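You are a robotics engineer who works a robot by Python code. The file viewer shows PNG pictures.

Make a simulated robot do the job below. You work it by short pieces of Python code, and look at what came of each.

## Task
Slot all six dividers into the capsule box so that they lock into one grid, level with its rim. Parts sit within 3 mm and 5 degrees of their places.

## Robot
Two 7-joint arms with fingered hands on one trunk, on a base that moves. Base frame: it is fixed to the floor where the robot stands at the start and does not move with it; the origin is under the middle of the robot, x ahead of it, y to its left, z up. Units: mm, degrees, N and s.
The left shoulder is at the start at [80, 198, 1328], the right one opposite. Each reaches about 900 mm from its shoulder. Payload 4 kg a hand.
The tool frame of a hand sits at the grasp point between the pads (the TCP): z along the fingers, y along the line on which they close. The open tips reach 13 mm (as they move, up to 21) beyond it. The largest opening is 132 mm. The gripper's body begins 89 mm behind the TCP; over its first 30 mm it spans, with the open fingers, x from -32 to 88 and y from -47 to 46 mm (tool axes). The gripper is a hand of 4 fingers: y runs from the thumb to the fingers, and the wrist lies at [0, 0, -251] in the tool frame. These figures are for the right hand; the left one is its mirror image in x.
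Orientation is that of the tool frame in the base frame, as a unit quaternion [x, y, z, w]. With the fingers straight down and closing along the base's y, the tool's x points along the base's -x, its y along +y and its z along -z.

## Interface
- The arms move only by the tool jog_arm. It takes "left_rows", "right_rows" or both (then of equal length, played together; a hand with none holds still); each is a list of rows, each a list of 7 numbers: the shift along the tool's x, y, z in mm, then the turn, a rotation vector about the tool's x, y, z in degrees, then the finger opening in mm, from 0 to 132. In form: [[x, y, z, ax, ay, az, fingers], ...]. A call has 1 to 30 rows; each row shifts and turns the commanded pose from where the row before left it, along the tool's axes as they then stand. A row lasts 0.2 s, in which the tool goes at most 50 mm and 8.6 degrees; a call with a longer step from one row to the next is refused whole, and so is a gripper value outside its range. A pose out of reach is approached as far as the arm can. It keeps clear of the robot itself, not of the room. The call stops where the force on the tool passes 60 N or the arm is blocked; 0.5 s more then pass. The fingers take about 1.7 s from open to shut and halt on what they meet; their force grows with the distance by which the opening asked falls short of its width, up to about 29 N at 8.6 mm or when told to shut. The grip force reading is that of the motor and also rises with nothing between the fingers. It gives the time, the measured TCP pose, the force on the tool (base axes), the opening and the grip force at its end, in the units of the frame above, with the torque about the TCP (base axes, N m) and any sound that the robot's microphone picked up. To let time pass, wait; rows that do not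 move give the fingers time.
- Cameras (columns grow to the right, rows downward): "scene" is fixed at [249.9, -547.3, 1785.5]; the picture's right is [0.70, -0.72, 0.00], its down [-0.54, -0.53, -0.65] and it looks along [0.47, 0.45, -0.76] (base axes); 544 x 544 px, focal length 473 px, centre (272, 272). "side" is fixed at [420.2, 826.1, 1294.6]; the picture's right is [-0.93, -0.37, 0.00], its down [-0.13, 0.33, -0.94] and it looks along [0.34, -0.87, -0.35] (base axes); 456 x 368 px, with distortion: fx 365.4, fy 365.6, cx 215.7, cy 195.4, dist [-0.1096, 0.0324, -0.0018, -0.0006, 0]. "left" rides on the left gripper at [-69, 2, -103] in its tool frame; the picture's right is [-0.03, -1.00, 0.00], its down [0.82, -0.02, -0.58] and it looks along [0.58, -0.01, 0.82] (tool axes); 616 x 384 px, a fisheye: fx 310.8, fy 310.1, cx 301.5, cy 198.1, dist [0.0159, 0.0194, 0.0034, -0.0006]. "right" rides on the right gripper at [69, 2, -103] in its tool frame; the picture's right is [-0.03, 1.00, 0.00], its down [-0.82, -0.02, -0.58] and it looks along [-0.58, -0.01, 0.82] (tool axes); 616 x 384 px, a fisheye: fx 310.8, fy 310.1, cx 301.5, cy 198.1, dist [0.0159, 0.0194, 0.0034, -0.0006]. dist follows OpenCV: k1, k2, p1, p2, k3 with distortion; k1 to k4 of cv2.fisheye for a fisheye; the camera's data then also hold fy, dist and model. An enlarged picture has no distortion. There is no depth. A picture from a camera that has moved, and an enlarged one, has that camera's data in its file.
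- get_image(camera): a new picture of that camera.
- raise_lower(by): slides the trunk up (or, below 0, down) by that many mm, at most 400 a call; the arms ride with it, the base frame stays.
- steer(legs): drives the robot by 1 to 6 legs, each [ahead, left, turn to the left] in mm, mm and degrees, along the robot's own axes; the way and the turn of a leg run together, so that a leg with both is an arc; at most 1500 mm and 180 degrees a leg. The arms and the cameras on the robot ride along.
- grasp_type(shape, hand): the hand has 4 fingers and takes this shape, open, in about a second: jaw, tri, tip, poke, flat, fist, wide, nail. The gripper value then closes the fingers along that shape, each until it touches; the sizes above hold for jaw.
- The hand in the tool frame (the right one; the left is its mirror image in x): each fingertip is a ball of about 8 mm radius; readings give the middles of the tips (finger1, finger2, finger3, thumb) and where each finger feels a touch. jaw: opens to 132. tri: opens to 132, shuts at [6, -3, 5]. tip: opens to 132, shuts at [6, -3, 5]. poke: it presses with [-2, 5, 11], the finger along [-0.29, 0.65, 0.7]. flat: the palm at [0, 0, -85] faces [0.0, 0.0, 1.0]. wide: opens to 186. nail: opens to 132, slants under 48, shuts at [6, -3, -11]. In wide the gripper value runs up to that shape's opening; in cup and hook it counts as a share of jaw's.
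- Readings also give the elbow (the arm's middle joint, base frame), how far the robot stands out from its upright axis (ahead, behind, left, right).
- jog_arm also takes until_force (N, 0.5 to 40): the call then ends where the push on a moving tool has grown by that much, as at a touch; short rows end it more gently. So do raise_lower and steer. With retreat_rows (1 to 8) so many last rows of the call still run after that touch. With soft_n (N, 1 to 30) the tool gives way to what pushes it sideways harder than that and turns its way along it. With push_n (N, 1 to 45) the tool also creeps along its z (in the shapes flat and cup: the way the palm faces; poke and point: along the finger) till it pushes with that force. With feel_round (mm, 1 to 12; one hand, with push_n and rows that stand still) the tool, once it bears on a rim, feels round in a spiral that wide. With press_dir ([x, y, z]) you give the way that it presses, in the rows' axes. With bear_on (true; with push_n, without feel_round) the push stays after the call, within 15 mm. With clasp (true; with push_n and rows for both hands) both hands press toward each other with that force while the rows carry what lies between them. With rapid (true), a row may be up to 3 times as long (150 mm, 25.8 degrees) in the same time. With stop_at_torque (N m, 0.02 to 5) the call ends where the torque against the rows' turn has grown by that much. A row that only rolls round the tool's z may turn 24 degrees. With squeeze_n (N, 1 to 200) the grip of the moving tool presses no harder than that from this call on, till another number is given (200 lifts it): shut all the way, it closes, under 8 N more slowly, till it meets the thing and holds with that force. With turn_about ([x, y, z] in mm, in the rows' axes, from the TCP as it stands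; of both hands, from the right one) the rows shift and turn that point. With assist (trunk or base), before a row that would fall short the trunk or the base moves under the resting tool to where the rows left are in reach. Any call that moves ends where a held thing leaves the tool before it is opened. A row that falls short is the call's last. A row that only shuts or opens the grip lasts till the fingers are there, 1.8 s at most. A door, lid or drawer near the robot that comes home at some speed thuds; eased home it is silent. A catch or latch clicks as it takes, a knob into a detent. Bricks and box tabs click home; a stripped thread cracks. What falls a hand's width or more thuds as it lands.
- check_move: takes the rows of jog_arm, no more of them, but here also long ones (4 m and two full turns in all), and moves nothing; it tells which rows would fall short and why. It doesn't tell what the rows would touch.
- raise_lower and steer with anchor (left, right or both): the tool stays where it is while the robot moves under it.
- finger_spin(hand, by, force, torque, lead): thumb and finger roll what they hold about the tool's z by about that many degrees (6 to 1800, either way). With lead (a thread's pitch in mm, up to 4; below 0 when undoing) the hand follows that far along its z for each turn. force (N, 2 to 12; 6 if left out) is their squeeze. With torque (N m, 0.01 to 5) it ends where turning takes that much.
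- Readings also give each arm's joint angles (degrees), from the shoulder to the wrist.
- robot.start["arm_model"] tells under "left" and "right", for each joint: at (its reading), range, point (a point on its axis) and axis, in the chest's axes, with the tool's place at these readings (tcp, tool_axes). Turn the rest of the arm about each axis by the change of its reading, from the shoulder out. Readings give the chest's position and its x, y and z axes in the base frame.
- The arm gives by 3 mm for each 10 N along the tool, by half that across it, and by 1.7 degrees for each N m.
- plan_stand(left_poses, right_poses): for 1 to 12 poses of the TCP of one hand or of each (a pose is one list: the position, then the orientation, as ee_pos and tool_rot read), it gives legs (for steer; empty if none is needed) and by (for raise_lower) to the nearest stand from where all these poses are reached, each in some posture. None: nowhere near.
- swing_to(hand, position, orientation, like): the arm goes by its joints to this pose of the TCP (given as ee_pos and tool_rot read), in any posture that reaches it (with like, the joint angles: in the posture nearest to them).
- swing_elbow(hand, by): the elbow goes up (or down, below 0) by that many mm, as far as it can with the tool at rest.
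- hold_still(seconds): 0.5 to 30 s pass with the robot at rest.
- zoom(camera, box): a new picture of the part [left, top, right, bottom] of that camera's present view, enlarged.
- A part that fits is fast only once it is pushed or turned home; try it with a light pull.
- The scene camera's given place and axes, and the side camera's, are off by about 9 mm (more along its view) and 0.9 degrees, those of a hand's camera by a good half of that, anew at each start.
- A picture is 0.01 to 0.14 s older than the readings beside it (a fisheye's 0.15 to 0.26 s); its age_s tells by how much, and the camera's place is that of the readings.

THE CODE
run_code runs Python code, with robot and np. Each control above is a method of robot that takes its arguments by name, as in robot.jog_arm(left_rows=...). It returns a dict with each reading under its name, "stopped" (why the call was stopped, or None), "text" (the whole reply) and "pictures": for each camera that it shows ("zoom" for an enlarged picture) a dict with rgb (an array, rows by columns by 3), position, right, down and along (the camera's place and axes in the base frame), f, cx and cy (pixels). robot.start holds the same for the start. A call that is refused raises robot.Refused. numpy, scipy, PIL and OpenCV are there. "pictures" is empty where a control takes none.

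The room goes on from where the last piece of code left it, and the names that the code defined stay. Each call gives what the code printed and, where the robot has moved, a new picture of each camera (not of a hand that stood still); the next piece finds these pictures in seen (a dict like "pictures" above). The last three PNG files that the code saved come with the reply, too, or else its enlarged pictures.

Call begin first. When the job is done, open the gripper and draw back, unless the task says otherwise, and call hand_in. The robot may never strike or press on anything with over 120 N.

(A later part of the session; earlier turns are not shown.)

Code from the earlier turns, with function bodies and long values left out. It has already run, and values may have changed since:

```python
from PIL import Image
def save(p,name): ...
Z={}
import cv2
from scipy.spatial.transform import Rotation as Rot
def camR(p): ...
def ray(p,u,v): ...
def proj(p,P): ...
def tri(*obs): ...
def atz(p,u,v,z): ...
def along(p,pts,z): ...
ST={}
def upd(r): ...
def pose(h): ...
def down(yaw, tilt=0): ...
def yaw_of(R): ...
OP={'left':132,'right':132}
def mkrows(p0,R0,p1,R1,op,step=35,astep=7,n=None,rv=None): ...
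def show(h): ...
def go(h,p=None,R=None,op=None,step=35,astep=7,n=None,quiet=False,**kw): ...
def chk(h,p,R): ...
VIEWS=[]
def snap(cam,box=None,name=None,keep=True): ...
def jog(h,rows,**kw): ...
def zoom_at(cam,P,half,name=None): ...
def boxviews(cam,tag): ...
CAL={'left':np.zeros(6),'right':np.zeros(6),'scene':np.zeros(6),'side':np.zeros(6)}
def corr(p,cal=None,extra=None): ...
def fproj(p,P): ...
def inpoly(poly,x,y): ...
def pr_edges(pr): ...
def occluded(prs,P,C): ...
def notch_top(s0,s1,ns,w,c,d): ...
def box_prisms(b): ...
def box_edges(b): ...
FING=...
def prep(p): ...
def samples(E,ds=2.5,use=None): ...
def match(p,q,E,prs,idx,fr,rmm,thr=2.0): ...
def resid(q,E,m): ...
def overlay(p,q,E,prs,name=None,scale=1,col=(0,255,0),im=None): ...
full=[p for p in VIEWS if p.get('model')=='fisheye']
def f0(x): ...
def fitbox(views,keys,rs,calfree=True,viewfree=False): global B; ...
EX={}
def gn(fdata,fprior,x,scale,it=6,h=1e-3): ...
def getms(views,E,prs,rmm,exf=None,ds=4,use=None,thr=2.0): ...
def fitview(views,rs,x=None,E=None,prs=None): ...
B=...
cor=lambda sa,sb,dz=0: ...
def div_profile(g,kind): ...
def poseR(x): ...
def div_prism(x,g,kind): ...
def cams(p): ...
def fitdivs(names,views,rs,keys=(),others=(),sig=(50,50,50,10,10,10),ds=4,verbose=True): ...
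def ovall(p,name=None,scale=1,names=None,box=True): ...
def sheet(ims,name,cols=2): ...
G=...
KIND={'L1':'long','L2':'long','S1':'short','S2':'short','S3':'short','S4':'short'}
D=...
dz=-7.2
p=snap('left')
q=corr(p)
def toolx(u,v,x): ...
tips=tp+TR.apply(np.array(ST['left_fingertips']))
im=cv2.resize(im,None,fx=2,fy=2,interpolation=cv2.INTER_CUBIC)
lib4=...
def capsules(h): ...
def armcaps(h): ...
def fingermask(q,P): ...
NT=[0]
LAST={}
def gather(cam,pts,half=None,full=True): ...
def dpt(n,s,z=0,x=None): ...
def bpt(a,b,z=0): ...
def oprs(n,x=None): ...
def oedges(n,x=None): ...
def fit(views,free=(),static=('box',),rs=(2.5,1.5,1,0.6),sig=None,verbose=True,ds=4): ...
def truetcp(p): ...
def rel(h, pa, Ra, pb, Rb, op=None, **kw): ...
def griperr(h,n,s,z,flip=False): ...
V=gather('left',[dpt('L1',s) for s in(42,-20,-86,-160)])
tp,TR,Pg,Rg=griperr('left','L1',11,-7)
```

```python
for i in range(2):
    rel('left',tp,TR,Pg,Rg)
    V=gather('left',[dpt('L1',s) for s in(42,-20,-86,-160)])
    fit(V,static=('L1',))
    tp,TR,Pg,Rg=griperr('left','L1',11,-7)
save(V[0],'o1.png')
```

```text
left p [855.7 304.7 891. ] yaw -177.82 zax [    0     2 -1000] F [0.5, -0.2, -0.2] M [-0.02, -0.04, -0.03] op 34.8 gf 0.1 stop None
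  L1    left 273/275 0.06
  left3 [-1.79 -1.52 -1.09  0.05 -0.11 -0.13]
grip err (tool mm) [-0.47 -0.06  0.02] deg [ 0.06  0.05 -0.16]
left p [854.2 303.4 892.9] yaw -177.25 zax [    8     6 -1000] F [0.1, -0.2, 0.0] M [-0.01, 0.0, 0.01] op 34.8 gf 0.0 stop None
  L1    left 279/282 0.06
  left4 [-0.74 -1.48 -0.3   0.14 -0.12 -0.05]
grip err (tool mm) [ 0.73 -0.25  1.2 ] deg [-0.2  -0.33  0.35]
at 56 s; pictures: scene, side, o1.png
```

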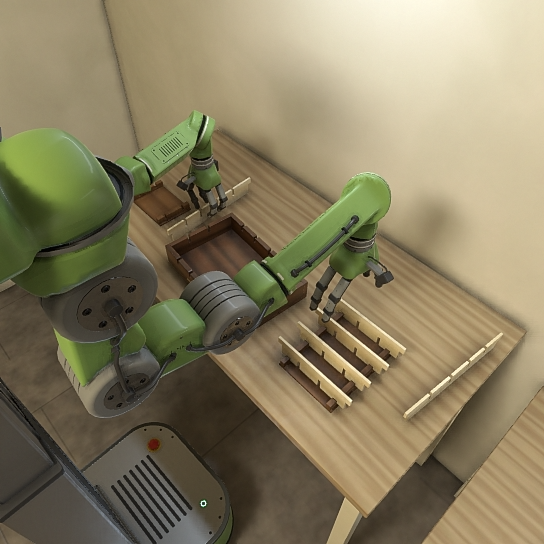

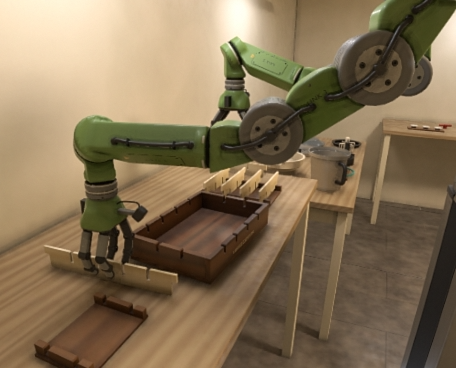

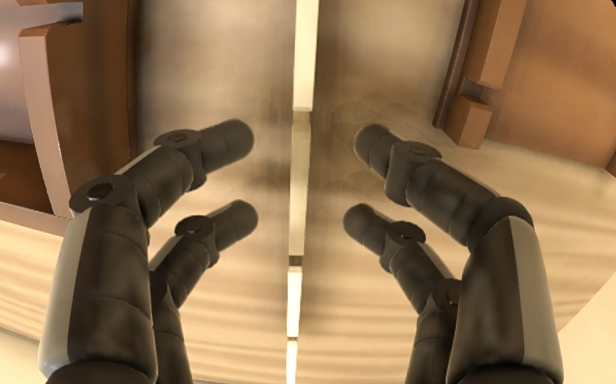

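```python
OP['left']=14; r=jog('left',[[0,0,0,0,0,0,14]]); show('left')
OP['left']=0; r=jog('left',[[0,0,0,0,0,0,0]]+[[0,0,0,0,0,0,0]]*3); show('left'); print(ST['left_fingertips'])
V=gather('left',[dpt('L1',s) for s in(42,-20,-86,-160)])+gather('scene',[dpt('L1',s) for s in(110,-110)])+gather('side',[dpt('L1',s,-20) for s in(110,-110)])
fit(V,free=('L1',),static=('box',))
sheet([ovall(p) for p in V[-4:]],'o1.png')
```

```text
left p [854.1 303.3 892.5] yaw -177.48 zax [    4     8 -1000] F [-0.5, 0.3, -0.3] M [-0.02, 0.01, -0.02] op 14.5 gf 0.1 stop None
  >> left_touch: [[-17.8, 3.2, 3.6], [17.2, 4.5, 4.2], [18.1, -2.1, 4.1], [-19.2, -3.4, 3.6]]
left p [854.  302.9 891.4] yaw -177.48 zax [    4     8 -1000] F [0.7, -0.2, -0.3] M [0.0, -0.01, -0.03] op 2.8 gf 28.6 stop None
[[-17.9, 8.2, 5.1], [17.7, 7.8, 4.9], [17.8, -7.6, 4.3], [-18.3, -7.4, 3.9]]
  L1 [864.39 303.37 898.95 181.97   0.28  -1.36] ('sd', array([0.05, 0.05, 0.04, 0.02, 0.02, 0.11]))  left 269/271 0.07 scene 430/440 0.08 side 345/349 0.10
  box    left 69/71 0.11 scene 292/300 0.08 side 113/120 0.17
  left5 [-1.85 -0.23 -0.92 -0.06  0.03 -0.05]
at 59 s; pictures: scene, left, side, o1.png
```

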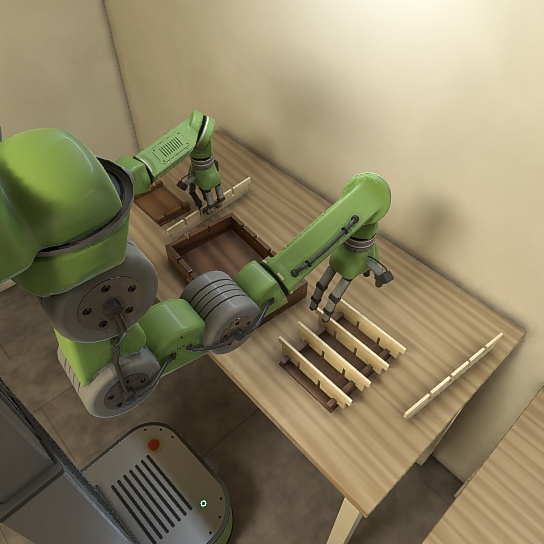

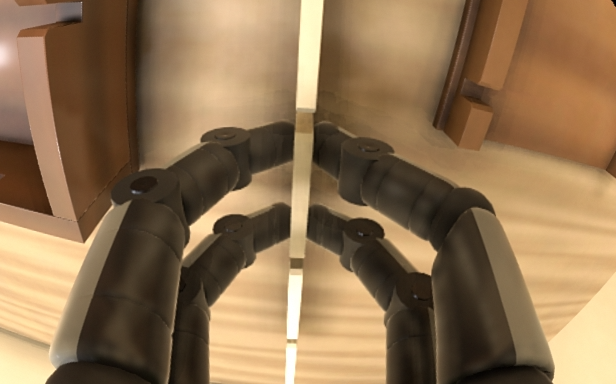

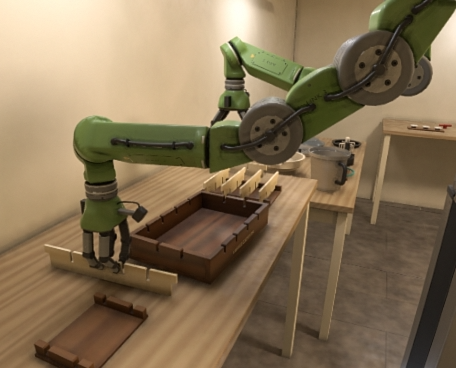

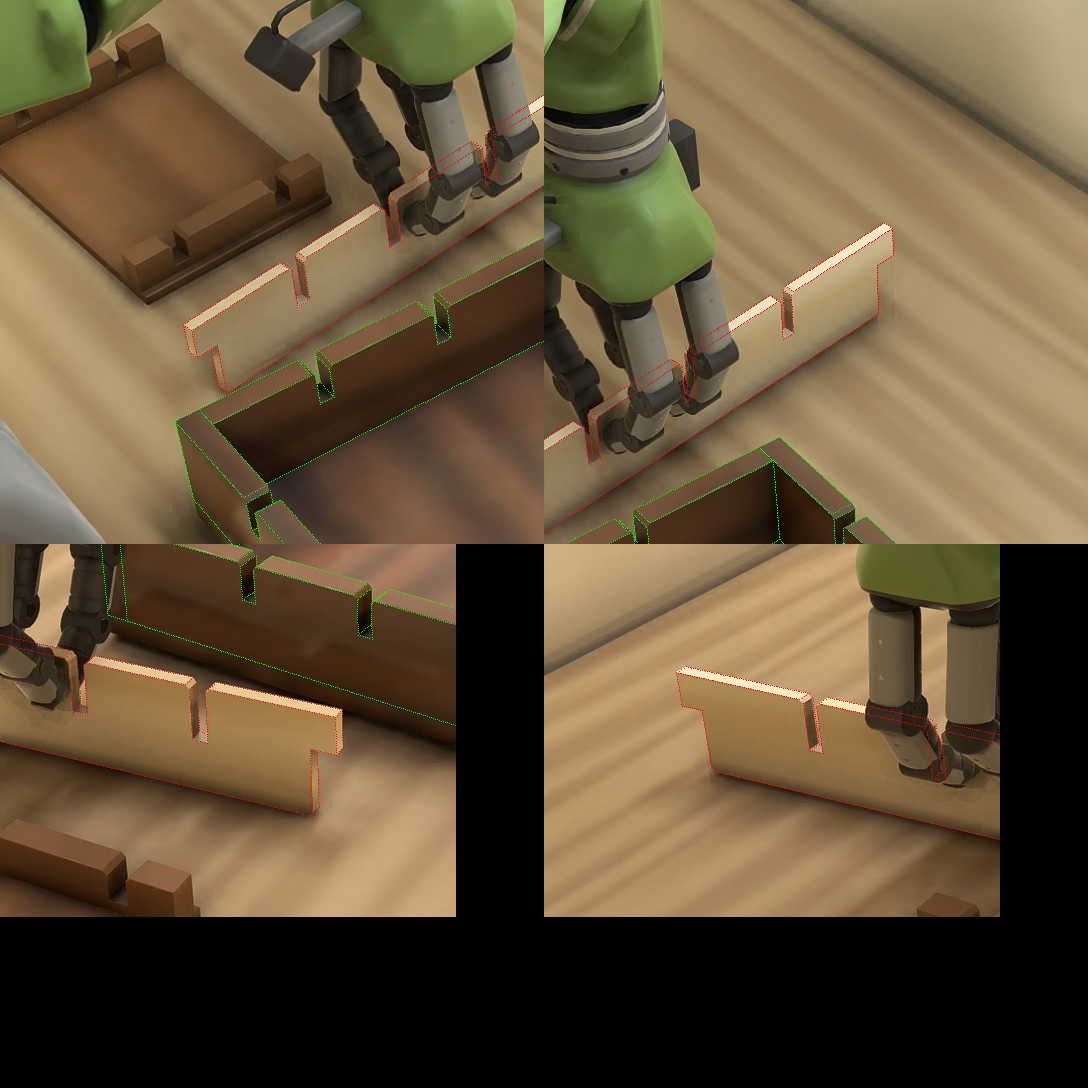

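```python
lib5=r'''
HELD={}; TT={}
def sethold(h,n):
    tp,TR=truetcp(LAST[h][0]); TT[h]=(tp,TR)
    HELD[h]=(n,TR.inv().apply(D[n][:3]-tp),TR.inv()*poseR(D[n]))
def predict(h):
    n,pr,Rr=HELD[h]; tp,TR=pose(h); TT[h]=(tp,TR)
    D[n]=np.r_[tp+TR.apply(pr),(TR*Rr).as_euler('ZYX',degrees=True)]
SLOT={}
def target(n,hgt):
    if KIND[n]=='long': return np.r_[bpt(B[SLOT[n]],0,hgt),B['yaw']+90,0,0]
    return np.r_[bpt(0,B[SLOT[n]],hgt),B['yaw'],0,0]
def tcp_for(h,x):
    n,pr,Rr=HELD[h]; R=poseR(x)*Rr.inv(); return x[:3]-R.apply(pr),R
def err(n,verbose=True):
    t=target(n,0); R=poseR(t); L=G[KIND[n]]['L']/2; H=G[KIND[n]]['H']
    loc=lambda s,z: R.inv().apply(dpt(n,s,z)-t[:3])
    e=dict(along=loc(0,-H)[0],along_top=loc(0,0)[0],earP=loc(L-5,-17)[1],earM=loc(-L+5,-17)[1],bot=loc(0,-H)[1],top=loc(0,0)[1],hP=loc(L,0)[2],hM=loc(-L,0)[2])
    if verbose: print('ERR',n,{k:round(float(v),2) for k,v in e.items()})
    return e
def carry(h,x,**kw):
    pb,Rb=tcp_for(h,x); r=rel(h,*TT[h],pb,Rb,**kw); predict(h); return r
def look(h,other=False,rs=(3,2,1,0.6),boxfree=False,verbose=True,static=None):
    n=HELD[h][0]; L=G[KIND[n]]['L']/2
    pts=[dpt(n,s) for s in((42,-20,-86,-160,98) if KIND[n]=='long' else (-105,105,0))]
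    t=target(n,0)
    V=gather(h,pts+[dpt(n,s,0,t) for s in(-L,L)])
    ends=[dpt(n,s*(L-30),-30) for s in(1,-1)]
    V+=gather('scene',ends)+gather('side',ends)
    if other: V+=gather('left' if h=='right' else 'right',[dpt(n,s*(L-12),-35) for s in(1,-1,0)],half=50)
    st=tuple(static if static is not None else PLACED)
    fit(V,free=(n,)+(('box',) if boxfree else ()),static=(() if boxfree else ('box',))+st,rs=rs,verbose=verbose)
    sethold(h,n); err(n); return V
PLACED=[]
'''
open('lib5.py','w').write(lib5); exec(lib5)
SLOT['L1']='a1'; SLOT['L2']='a0'
sethold('left','L1'); print(HELD['left'][1],HELD['left'][2].as_euler('xyz',degrees=True))
p,R=pose('left'); go('left',p+[0,0,20],R,step=8); go('left',p+[0,0,100],R,step=25); predict('left')
pb,Rb=tcp_for('left',target('L1',85)); chk('left',pb,Rb)
carry('left',target('L1',85),step=25,astep=6)
V=look('left')
sheet([ovall(p) for p in V[-4:]],'o1.png')
```

```text
[11.01 -1.87 -6.8 ] [ 179.09    0.02 -179.39]
  >> left_touch: [[-18.9, 2.9, 4.2], [18.3, 4.2, 4.1], [18.6, -2.0, 3.8], [-18.7, -3.1, 3.7]]
left p [853.8 305.9 913.2] yaw -177.48 zax [    4     8 -1000] F [0.6, 0.2, -0.6] M [0.02, 0.01, -0.03] op 2.8 gf 29.0 stop None
  >> left_touch: [[-18.8, 2.8, 3.9], [18.1, 4.1, 4.0], [17.9, -1.9, 3.7], [-18.5, -2.9, 3.8]]
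left p [853.2 300.5 989.5] yaw -177.36 zax [    6     6 -1000] F [0.2, 0.2, -0.9] M [-0.01, -0.02, 0.01] op 2.8 gf 29.1 stop None
every row is in reach
left fingertips at the last pose, as now bent (base frame): [[761.0, 97.0, 986.0], [757.0, 61.0, 986.0], [772.0, 60.0, 987.0], [776.0, 96.0, 986.0]]
  >> left_touch: [[-17.7, 3.2, 4.7], [18.2, 4.0, 4.4], [17.6, -1.6, 4.7], [-18.7, -2.6, 3.4]]
left p [767.   77.7 990.9] yaw 84.00 zax [  -13    -4 -1000] F [0.0, -0.2, -0.1] M [-0.01, -0.02, -0.01] op 2.8 gf 29.0 stop None
  L1 [766.12  67.9  997.87  83.4    0.21   0.42] ('sd', array([0.08, 0.13, 0.08, 0.03, 0.04, 0.15]))  left 274/281 0.08 scene 97/98 0.15 side 371/377 0.12
  box    left 262/271 0.13 scene 167/170 0.10 side 359/367 0.13
  left8 [-0.53  0.14  0.4   0.01  0.15  0.01]
ERR L1 {'along': 0.68, 'along_top': 0.86, 'earP': 2.08, 'earM': 2.16, 'bot': 2.35, 'top': 1.99, 'hP': 86.2, 'hM': 87.36}
at 65 s; pictures: scene, left, side, o1.png
```

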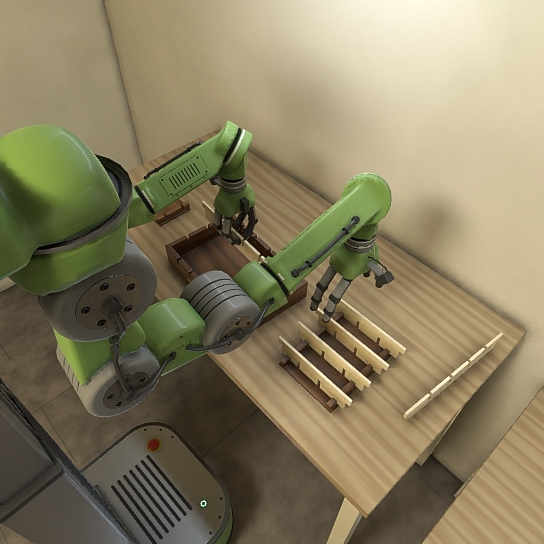

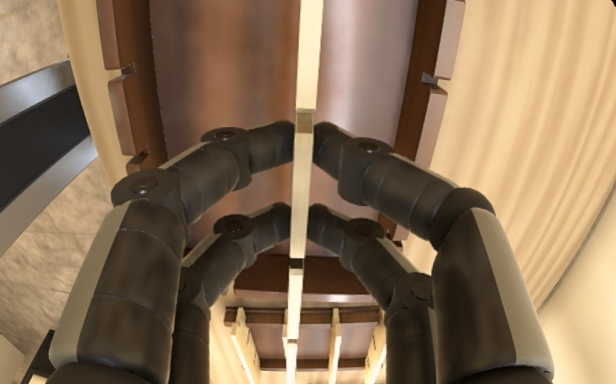

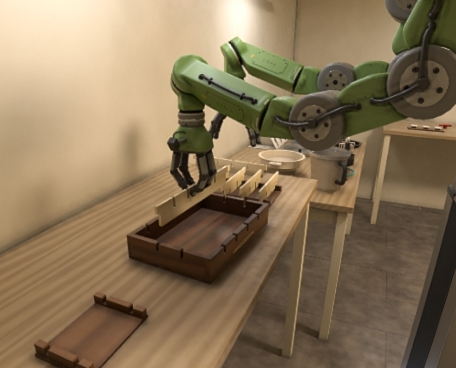

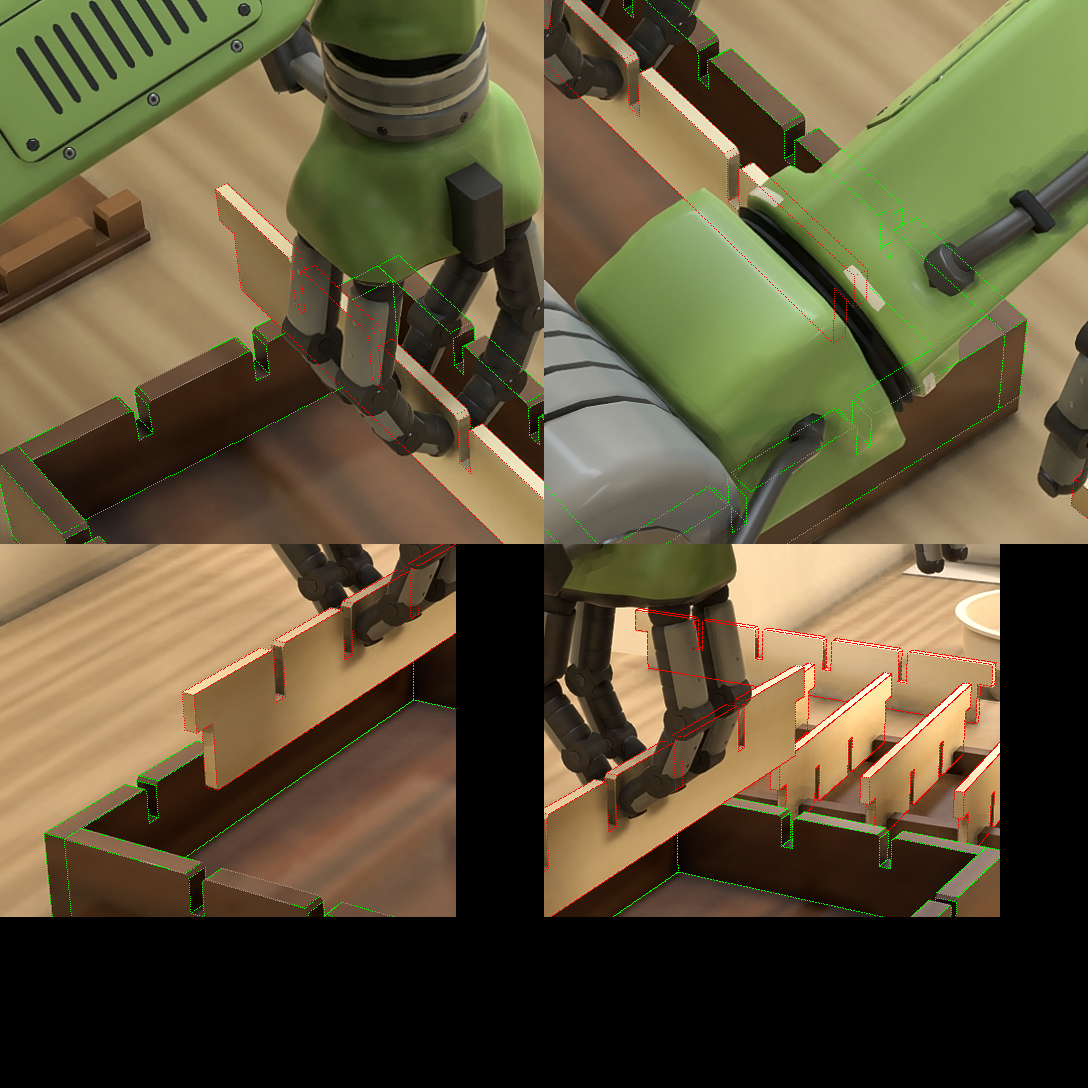

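```python
def jog(h,rows,**kw):
    r=None
    for i in range(0,len(rows),30):
        r=upd(robot.jog_arm(**{h+'_rows':rows[i:i+30]},**kw))
        for l in r['text'].split('\n'):
            if 'reach' in l or 'sound' in l or 'heard' in l or 'microphone' in l: print('  >>',l)
        if r['stopped']: print('STOPPED',r['stopped'][:150]);break
    return r
carry('left',target('L1',57),step=10,until_force=4)
V=look('left',verbose=False)
for rows in ([[0,0,0,0,0,0,0]],[[0,0,0.3,0,0,0,0]],[[0,0,0.3,0,0,0,0]],[[0,0,1,0,0,0,0]],[[0,0,-1,0,0,0,0]]):
    jog('left',rows); show('left'); predict('left'); V=look('left',verbose=False)
save(V[0],'o1.png')
```

```text
left p [767.5  76.7 959.9] yaw 84.00 zax [   -8     0 -1000] F [0.8, -0.2, -1.5] M [0.03, -0.03, 0.01] op 2.8 gf 29.5 stop None
ERR L1 {'along': -0.1, 'along_top': -0.12, 'earP': 0.76, 'earM': 1.4, 'bot': 1.14, 'top': 1.04, 'hP': 56.71, 'hM': 56.54}
left p [767.5  76.8 960.2] yaw 84.00 zax [  -10    -1 -1000] F [0.1, 0.1, -0.6] M [0.02, -0.02, 0.02] op 2.8 gf 28.7 stop None
ERR L1 {'along': -0.61, 'along_top': 0.18, 'earP': 0.72, 'earM': 1.22, 'bot': 0.5, 'top': 1.22, 'hP': 52.2, 'hM': 57.4}
left p [767.5  76.8 960.2] yaw 84.00 zax [  -10    -1 -1000] F [0.8, -0.4, -0.9] M [-0.01, -0.01, -0.03] op 2.8 gf 28.6 stop None
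ERR L1 {'along': -0.78, 'along_top': 0.03, 'earP': 0.54, 'earM': 1.2, 'bot': 0.15, 'top': 1.25, 'hP': 52.33, 'hM': 57.61}
left p [768.4  75.7 960. ] yaw 84.00 zax [  -10    -1 -1000] F [0.1, 1.1, -0.6] M [0.03, -0.01, -0.01] op 2.8 gf 29.0 stop None
ERR L1 {'along': -0.78, 'along_top': -0.77, 'earP': 0.52, 'earM': 1.15, 'bot': 0.86, 'top': 0.82, 'hP': 56.07, 'hM': 56.13}
left p [767.   77.1 960.5] yaw 84.00 zax [  -10    -1 -1000] F [0.1, -0.1, 0.0] M [-0.01, 0.01, 0.01] op 2.8 gf 28.6 stop None
ERR L1 {'along': -0.46, 'along_top': -0.48, 'earP': 0.57, 'earM': 1.11, 'bot': 0.87, 'top': 0.83, 'hP': 54.93, 'hM': 54.81}
left p [768.5  76.3 959.1] yaw 83.92 zax [   -7    -1 -1000] F [0.2, 0.2, -0.3] M [0.01, -0.01, -0.02] op 2.8 gf 29.3 stop None
ERR L1 {'along': -0.31, 'along_top': -0.34, 'earP': 0.77, 'earM': 1.24, 'bot': 1.0, 'top': 1.01, 'hP': 56.45, 'hM': 56.31}
at 69 s; pictures: scene, left, side, o1.png
```

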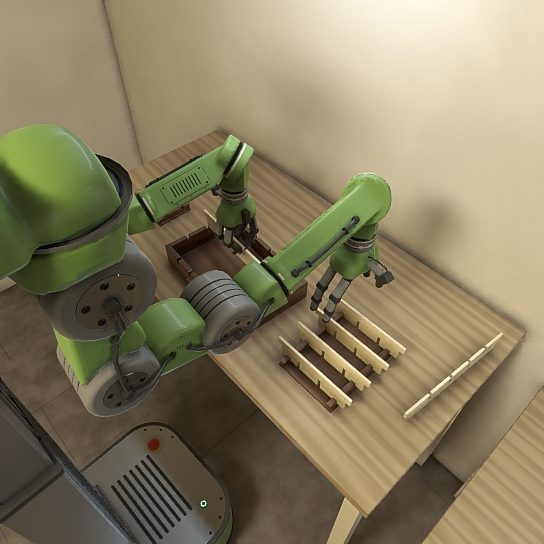

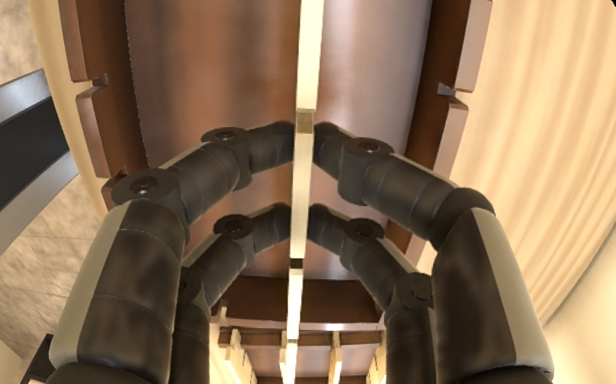

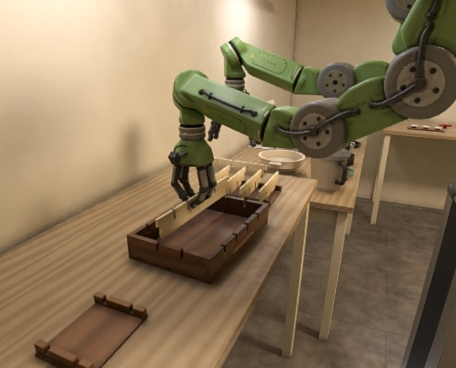

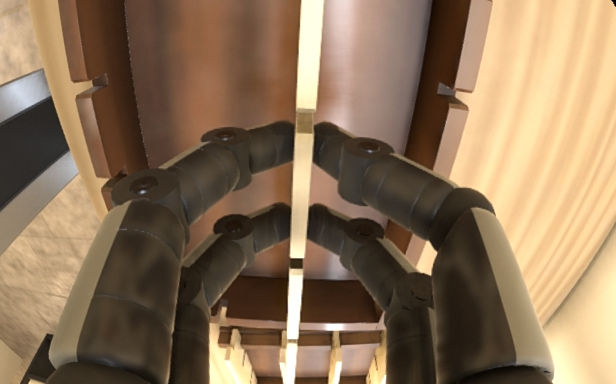

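```python
lib6=r'''
def seed_extra(p,tp,TR):
    q0=corr(p); dR=TR*p['R'].inv(); pos=tp+dR.apply(q0['position']-p['tcp']); Rc=dR.apply(camR(q0))
    x,_,_=gn(lambda x:np.r_[corr(p,extra=x)['position']-pos,(camR(corr(p,extra=x))-Rc).ravel()*100],lambda x:x*1e-4,np.zeros(6),1e3,it=3)
    EX[p['tag']]=x
def setTT(h,tp,TR):
    n,pr,Rr=HELD[h]; TT[h]=(tp,TR); D[n]=np.r_[tp+TR.apply(pr),(TR*Rr).as_euler('ZYX',degrees=True)]
def shift(h,d,step=5,**kw):
    # pure shift by d, given in the frame of the held divider's target (along, across, up)
    n=HELD[h][0]; tp,TR=TT[h]; dw=poseR(target(n,0)).apply(d); p0,_=pose(h)
    k=int(max(1,np.ceil(np.linalg.norm(dw)/step))); dt=TR.inv().apply(dw)/k
    r=jog(h,[[*map(float,dt),0,0,0,OP[h]]]*k,**kw); show(h)
    if r['stopped']: dw=dw*np.clip((pose(h)[0]-p0)@dw/(dw@dw),0,1)
    setTT(h,tp+dw,TR); return r
def look(h,other=False,rs=(3,3,2,1.5,1,0.6),boxfree=False,verbose=True,static=None):
    n=HELD[h][0]; L=G[KIND[n]]['L']/2
    pts=[dpt(n,s) for s in((42,-20,-86,-160,98) if KIND[n]=='long' else (-105,105,0))]
    t=target(n,0)
    V=gather(h,pts+[dpt(n,s,0,t) for s in(-L,L)]); seed_extra(V[0],*TT[h])
    ends=[dpt(n,s*(L-30),-30) for s in(1,-1)]
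    V+=gather('scene',ends)+gather('side',ends)
    if other: V+=gather('left' if h=='right' else 'right',[dpt(n,s*(L-12),-35) for s in(1,-1,0)],half=50)
    st=tuple(static if static is not None else PLACED)
    fit(V,free=(n,)+(('box',) if boxfree else ()),static=(() if boxfree else ('box',))+st,rs=rs,verbose=verbose)
    old=HELD[h]; sethold(h,n); print('in hand',HELD[h][1],HELD[h][2].as_euler('xyz',degrees=True)); err(n); return V
'''
open('lib6.py','w').write(lib6); exec(lib6)
e=err('L1'); shift('left',[-e['along'],-(e['earP']+e['earM'])/2,-3]); V=look('left',verbose=False)
e=err('L1',False)
if abs(e['along'])<0.6:
    shift('left',[0,0,-14],step=2,until_force=3); V=look('left')
sheet([ovall(p) for p in V[-4:]],'o1.png')
```

```text
ERR L1 {'along': -0.31, 'along_top': -0.34, 'earP': 0.77, 'earM': 1.24, 'bot': 1.0, 'top': 1.01, 'hP': 56.45, 'hM': 56.31}
left p [769.5  75.5 957.9] yaw 84.00 zax [  -10    -1 -1000] F [0.4, -0.9, -0.7] M [0.01, -0.04, -0.01] op 2.8 gf 28.7 stop None
in hand [ 9.86  1.3  -6.4 ] [ 179.35   -0.74 -179.23]
ERR L1 {'along': -0.84, 'along_top': -0.85, 'earP': -0.99, 'earM': -0.29, 'bot': -0.61, 'top': -0.65, 'hP': 53.81, 'hM': 53.7}
at 70 s; pictures: scene, side, o1.png
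```

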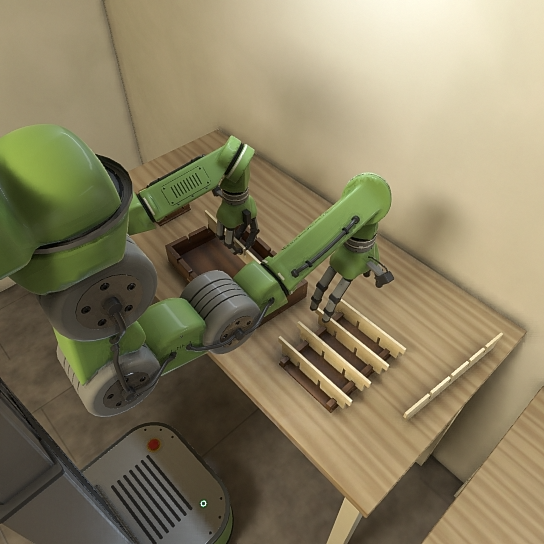

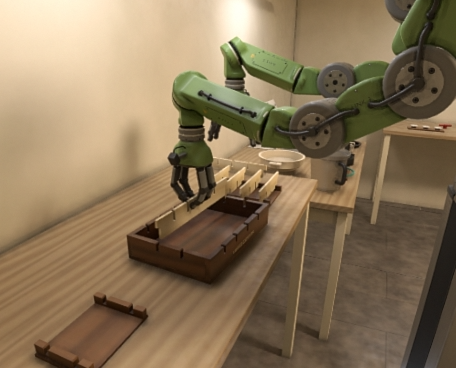

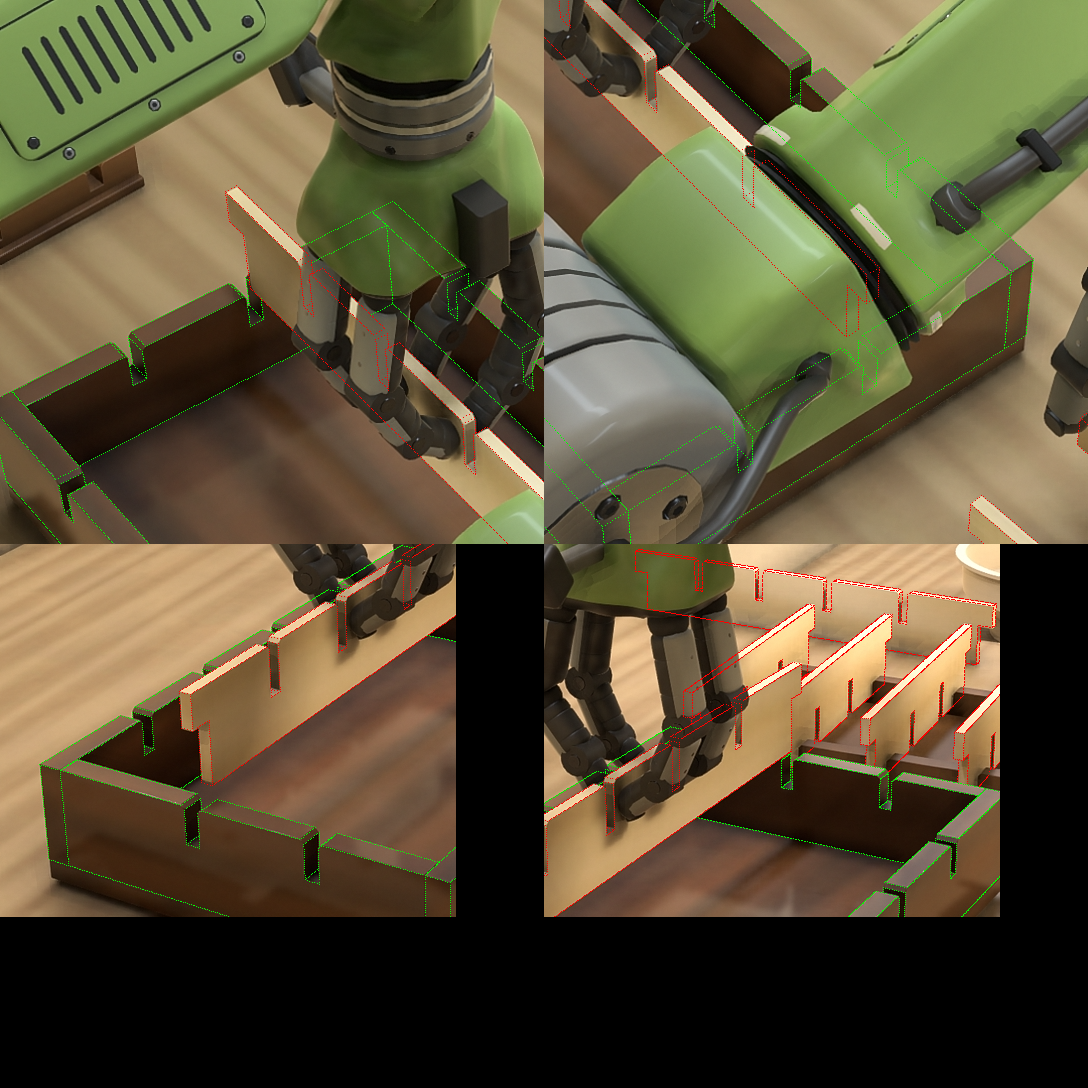

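```python
def he(p): return p['R'].inv().apply(p['position']-p['tcp']), np.degrees((p['R'].inv()*Rot.from_matrix(camR(p).T)).as_rotvec())
for p in full: print(p['tag'],*he(p))
for p in V[:7]: print(p['tag'],p['position'],*(he(p) if 'R' in p else ()))
for t in ('R0','R2','L3'):
    print(t,[tuple(p['position']) for p in VIEWS if p['tag']==t])
r=robot.get_image(camera='left'); print(r['text']); print(r.keys())
```

```text
R0 [  69.7     0.69 -103.58] [-27.16 -28.18  88.3 ]
R1 [  68.79   -0.15 -103.1 ] [-27.37 -28.17  88.38]
R2 [  68.24    3.05 -104.02] [-27.57 -28.09  88.25]
R3 [  71.09    1.13 -104.26] [-27.28 -28.06  88.26]
R4 [  70.82    0.2  -103.18] [-27.44 -27.98  88.19]
L0 [ -70.63    1.7  -103.03] [-27.29  28.09 -88.36]
L1 [ -69.87    2.   -101.7 ] [-27.31  28.11 -88.31]
L2 [ -68.88    2.45 -102.27] [-27.4   27.95 -88.35]
L3 [ -69.04    2.29 -103.25] [-27.46  28.16 -88.4 ]
L4 [ -68.61    1.77 -104.02] [-27.34  28.05 -88.4 ]
left29 [ 774.9  145.5 1059.9] [ -69.98    2.95 -102.11] [-27.29  28.07 -88.18]
left29 [ 774.9  145.5 1059.9] [ -69.98    2.95 -102.11] [-27.29  28.07 -88.18]
left29 [ 774.9  145.5 1059.9] [ -69.98    2.95 -102.11] [-27.29  28.07 -88.18]
left29 [ 774.9  145.5 1059.9] [ -69.98    2.95 -102.11] [-27.29  28.07 -88.18]
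scene30 [ 249.9 -547.3 1785.5]
scene30 [ 249.9 -547.3 1785.5]
side31 [ 420.2  826.1 1294.6]
R0 [(np.float64(720.8), np.float64(-137.1), np.float64(1142.5)), (np.float64(720.8), np.float64(-137.1), np.float64(1142.5)), (np.float64(720.8), np.float64(-137.1), np.float64(1142.5)), (np.float64(720.8), np.float64(-137.1), np.float64(1142.5)), (np.float64(720.8), np.float64(-137.1), np.float64(1142.5)), (np.float64(720.8), np.float64(-137.1), np.float64(1142.5)), (np.float64(720.8), np.float64(-137.1), np.float64(1142.5)), (np.float64(720.8), np.float64(-137.1), np.float64(1142.5)), (np.float64(720.8), np.float64(-137.1), np.float64(1142.5))]
R2 [(np.float64(672.2), np.float64(52.4), np.float64(1142.9)), (np.float64(672.2), np.float64(52.4), np.float64(1142.9)), (np.float64(672.2), np.float64(52.4), np.float64(1142.9)), (np.float64(672.2), np.float64(52.4), np.float64(1142.9)), (np.float64(672.2), np.float64(52.4), np.float64(1142.9)), (np.float64(672.2), np.float64(52.4), np.float64(1142.9))]
L3 [(np.float64(703.9), np.float64(151.1), np.float64(1132.6)), (np.float64(703.9), np.float64(151.1), np.float64(1132.6)), (np.float64(703.9), np.float64(151.1), np.float64(1132.6)), (np.float64(703.9), np.float64(151.1), np.float64(1132.6)), (np.float64(703.9), np.float64(151.1), np.float64(1132.6)), (np.float64(703.9), np.float64(151.1), np.float64(1132.6)), (np.float64(703.9), np.float64(151.1), np.float64(1132.6))]
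taken
dict_keys(['stopped', 'text', 'taken', 'pictures'])
at 70 s; pictures: none, as the robot has not moved
```

```python
HE={'right':(np.array([69.,2,-103]),Rot.from_rotvec(np.radians([-27.36,-28.08,88.31]))),'left':(np.array([-69.,2,-103]),Rot.from_rotvec(np.radians([-27.36,28.08,-88.31])))}
def snap(cam,box=None,name=None):
    r=robot.get_image(camera=cam) if box is None else robot.zoom(camera=cam,box=box)
    p=dict(r['pictures'][cam if box is None else 'zoom']); p['cam']=cam
    if cam in HE:
        p['R']=Rot.from_matrix(camR(p).T)*HE[cam][1].inv(); p['tcp']=np.array(p['position'])-p['R'].apply(HE[cam][0])
    if name: Z[name]=p; save(p,name+'.png')
    return p
TT['left']=(snap('left')['tcp'],snap('left')['R'])
V=look('left')
e=err('L1',False); shift('left',[-e['along'],-(e['earP']+e['earM'])/2,0]); V=look('left',verbose=False)
e=err('L1',False)
if abs(e['along'])<0.6:
    shift('left',[0,0,-10],step=2,until_force=3); V=look('left')
sheet([ovall(p) for p in V[-4:]],'o1.png')
```

```text
L1 [768.51  65.85 964.89  83.27   0.     0.05] ('sd', array([0.1 , 0.17, 0.11, 0.04, 0.04, 0.14]))  left 271/278 0.07 scene 58/59 0.15 side 363/374 0.08
  box    left 258/262 0.12 scene 175/178 0.09 side 437/448 0.17
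  left32 [ 1.41  0.21 -1.82  0.06 -0.09 -0.08]
in hand [11.75  0.28 -6.38] [ 179.44    0.02 -179.36]
ERR L1 {'along': -0.91, 'along_top': -0.9, 'earP': -1.0, 'earM': -0.21, 'bot': -0.58, 'top': -0.62, 'hP': 53.78, 'hM': 53.81}
left p [767.9  76.4 957.7] yaw 84.00 zax [  -10    -1 -1000] F [0.9, 0.1, -1.0] M [-0.02, 0.01, -0.02] op 2.8 gf 28.8 stop None
in hand [11.11  0.29 -6.57] [ 179.81    0.09 -179.36]
ERR L1 {'along': 0.04, 'along_top': -0.0, 'earP': 0.05, 'earM': 0.7, 'bot': 0.43, 'top': 0.34, 'hP': 53.98, 'hM': 53.74}
left p [766.9  78.6 947.8] yaw 84.00 zax [   -8     0 -1000] F [1.0, 0.5, -0.4] M [-0.02, 0.03, 0.0] op 2.8 gf 28.7 stop None
  L1 [767.15  67.73 954.64  83.11  -0.14   0.13] ('sd', array([0.09, 0.14, 0.1 , 0.03, 0.04, 0.15]))  left 263/286 0.11 scene 55/55 0.21 side 364/369 0.10
  box    left 273/274 0.12 scene 170/172 0.10 side 485/497 0.17
  left38 [-0.16  0.81 -2.51 -0.02 -0.12 -0.03]
in hand [12.05  0.29 -4.75] [ 179.59    0.21 -179.18]
ERR L1 {'along': 0.93, 'along_top': 0.81, 'earP': 0.18, 'earM': 1.8, 'bot': 1.07, 'top': 0.96, 'hP': 43.95, 'hM': 43.15}
at 72 s; pictures: scene, left, side, o1.png
```

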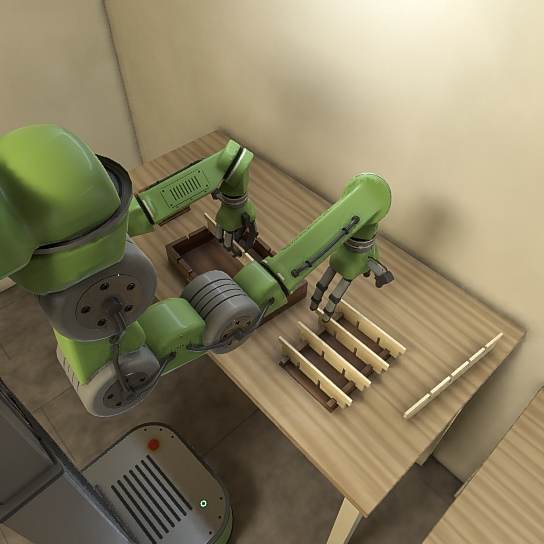

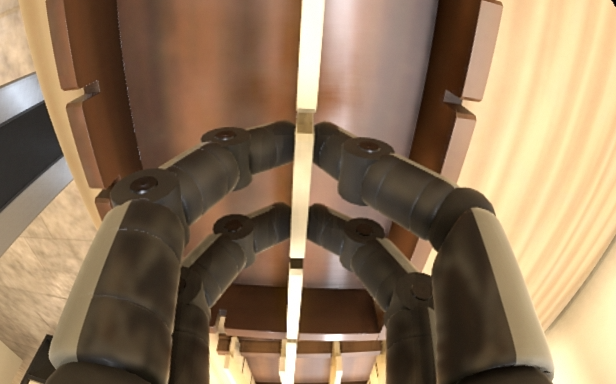

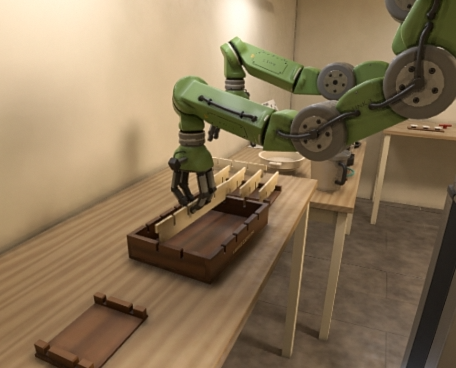

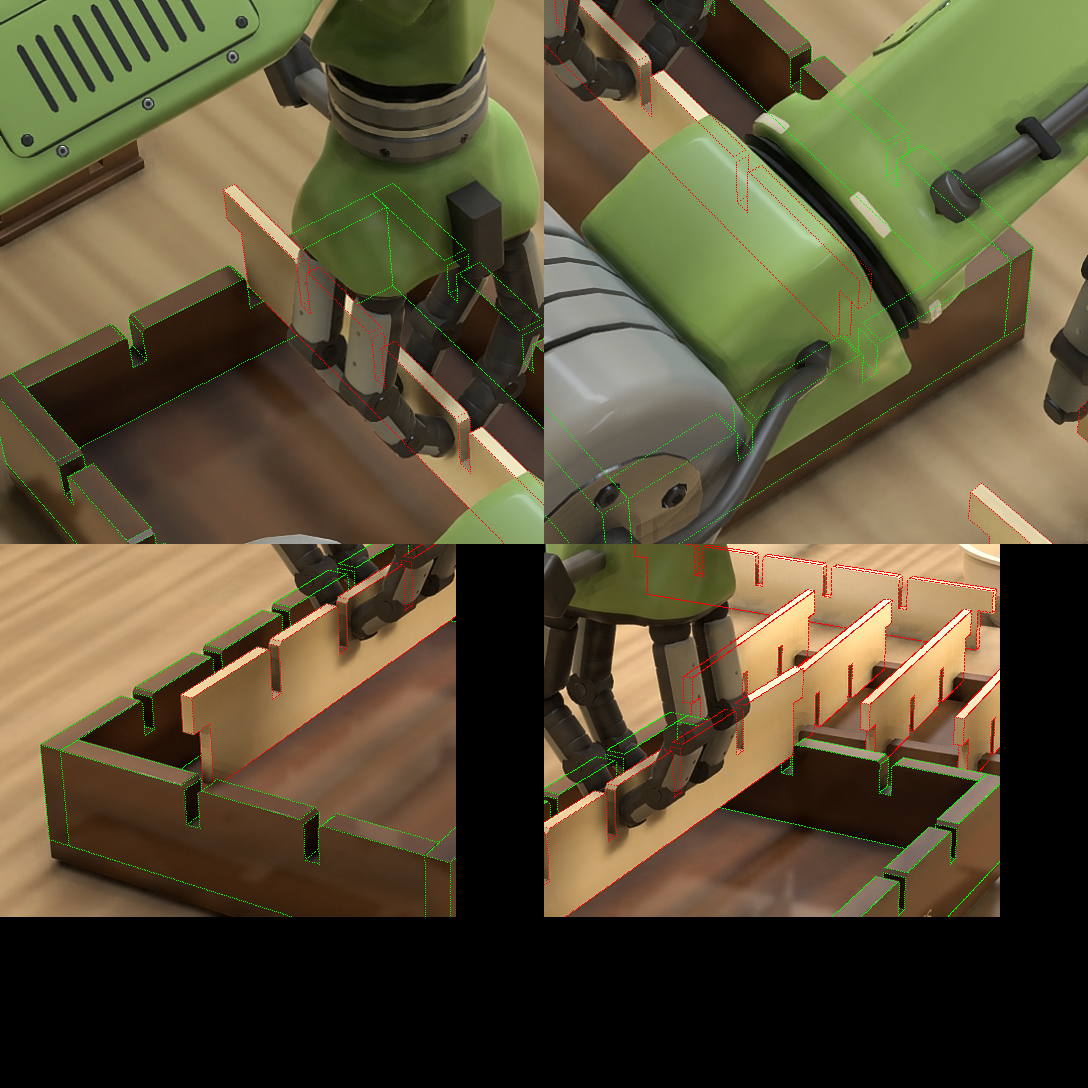

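```python
shift('left',[-0.6,-0.8,0])
shift('left',[0,0,-22],step=2.5,until_force=3); V=look('left')
sheet([ovall(p) for p in V[-4:]],'o1.png')
```

```text
left p [769.2  78.  948.2] yaw 84.00 zax [  -10    -1 -1000] F [-0.6, 0.4, -0.4] M [0.0, -0.03, 0.0] op 2.8 gf 28.9 stop None
left p [768.6  78.4 925.9] yaw 84.00 zax [  -10    -1 -1000] F [0.0, -1.1, -1.2] M [0.02, 0.02, 0.04] op 2.8 gf 29.0 stop None
  L1 [767.97  67.71 933.35  83.04  -0.07  -0.05] ('sd', array([0.09, 0.16, 0.11, 0.03, 0.05, 0.14]))  left 264/270 0.07 scene 44/44 0.18 side 350/354 0.10
  box    left 283/287 0.14 scene 200/202 0.10 side 524/533 0.17
  left41 [ 1.09 -0.69 -0.14 -0.01 -0.17 -0.12]
in hand [11.3   0.33 -7.03] [ 179.24    0.17 -179.15]
ERR L1 {'along': 0.94, 'along_top': 0.88, 'earP': -0.9, 'earM': 1.14, 'bot': 0.09, 'top': 0.13, 'hP': 22.46, 'hM': 22.06}
at 74 s; pictures: scene, left, side, o1.png
```

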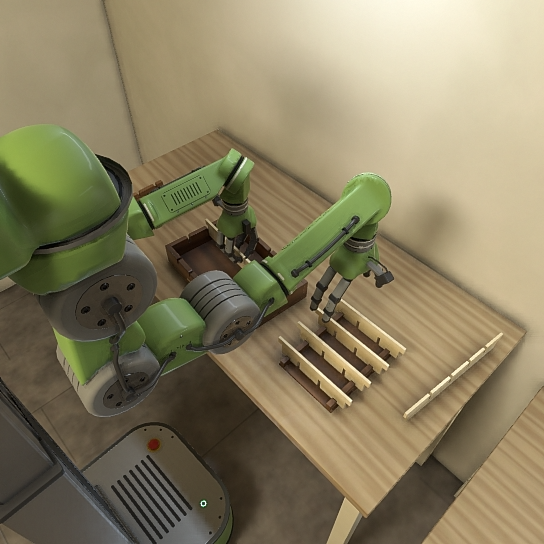

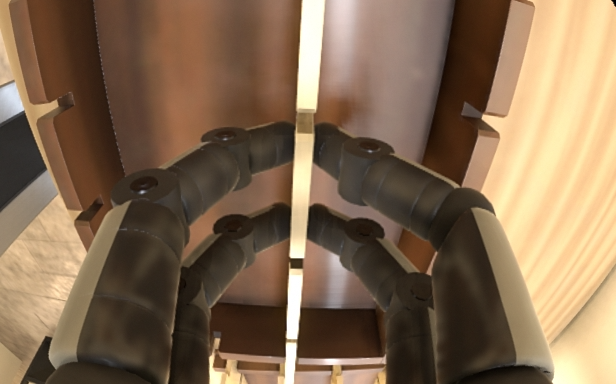

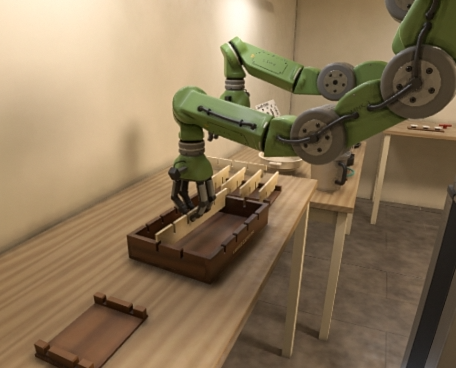

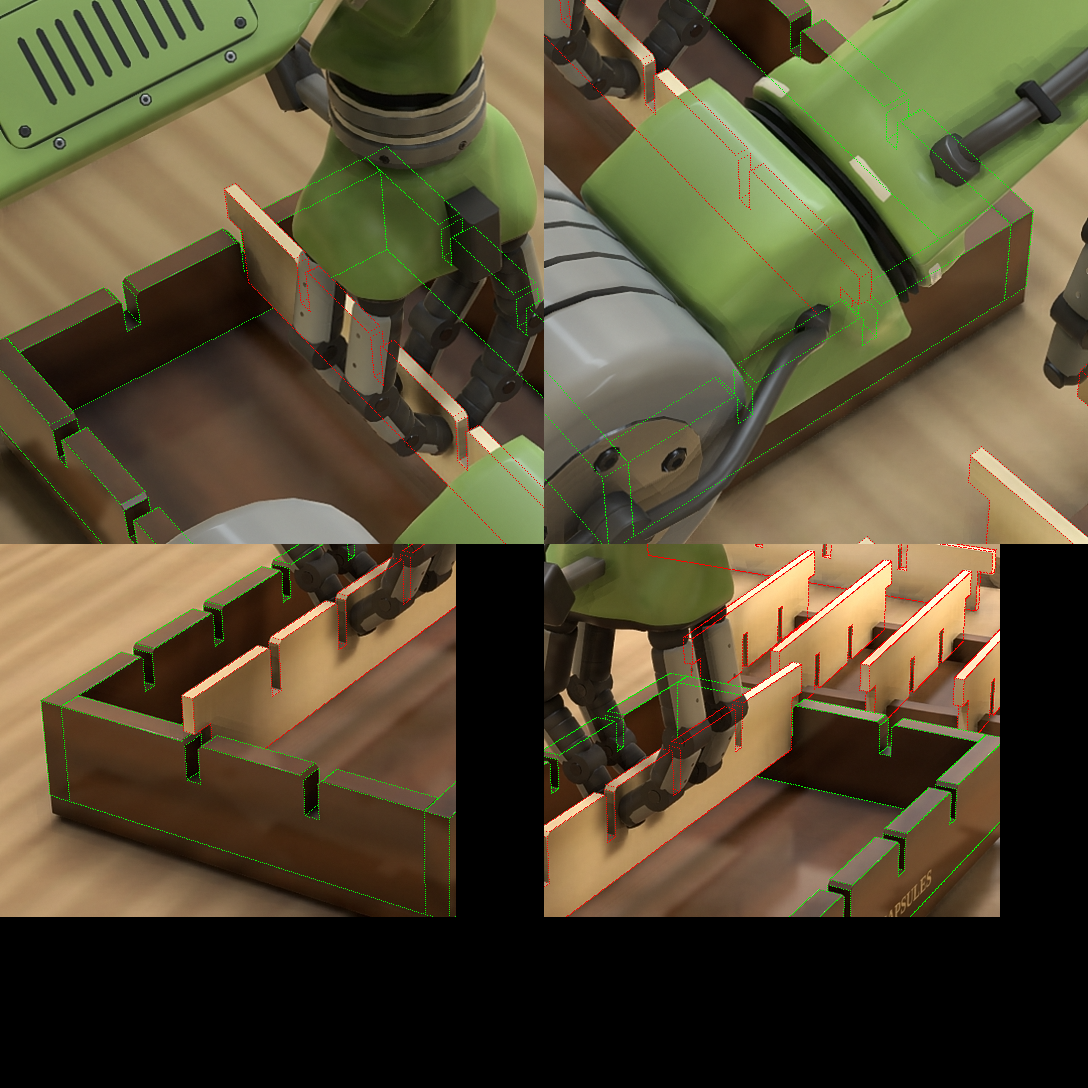

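```python
def turn(h,dyaw,d=(0,0,0)):
    n=HELD[h][0]; tp,TR=TT[h]; dR=Rot.from_euler('z',dyaw,degrees=True); c=D[n][:3]
    pb=c+dR.apply(tp-c)+poseR(target(n,0)).apply(d); r=rel(h,tp,TR,pb,dR*TR); setTT(h,pb,dR*TR)
turn('left',0.37,(-0.7,-0.1,0)); V=look('left',verbose=False)
e=err('L1',False)
if max(abs(e['earP']),abs(e['earM']))<1.6:
    shift('left',[0,0,-12],step=2,until_force=4); V=look('left')
sheet([ovall(p) for p in V[-4:]],'o1.png')
```

```text
left p [768.5  77.9 926. ] yaw 84.41 zax [   -9    -2 -1000] F [0.1, 0.6, -1.1] M [0.0, 0.01, 0.01] op 2.8 gf 29.0 stop None
in hand [11.48  0.34 -6.87] [ 179.63    0.05 -179.18]
ERR L1 {'along': 0.57, 'along_top': 0.51, 'earP': 0.02, 'earM': 0.1, 'bot': 0.06, 'top': 0.06, 'hP': 22.33, 'hM': 21.94}
left p [767.5  76.6 915.2] yaw 84.41 zax [   -9    -2 -1000] F [0.3, 0.5, -1.4] M [0.01, -0.01, 0.0] op 3.0 gf 28.7 stop None
  L1 [768.3   66.5  921.6   83.41  -0.07  -0.  ] ('sd', array([0.09, 0.15, 0.11, 0.03, 0.05, 0.15]))  left 265/269 0.06 scene 39/39 0.23 side 340/344 0.11
  box    left 285/288 0.12 scene 202/205 0.10 side 530/544 0.17
  left47 [ 0.61 -1.2  -0.35  0.04  0.07 -0.12]
in hand [11.68  0.37 -6.67] [ 179.43    0.11 -178.99]
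ERR L1 {'along': -0.23, 'along_top': -0.28, 'earP': -0.33, 'earM': -0.34, 'bot': -0.33, 'top': -0.33, 'hP': 10.69, 'hM': 10.32}
at 76 s; pictures: scene, left, side, o1.png
```

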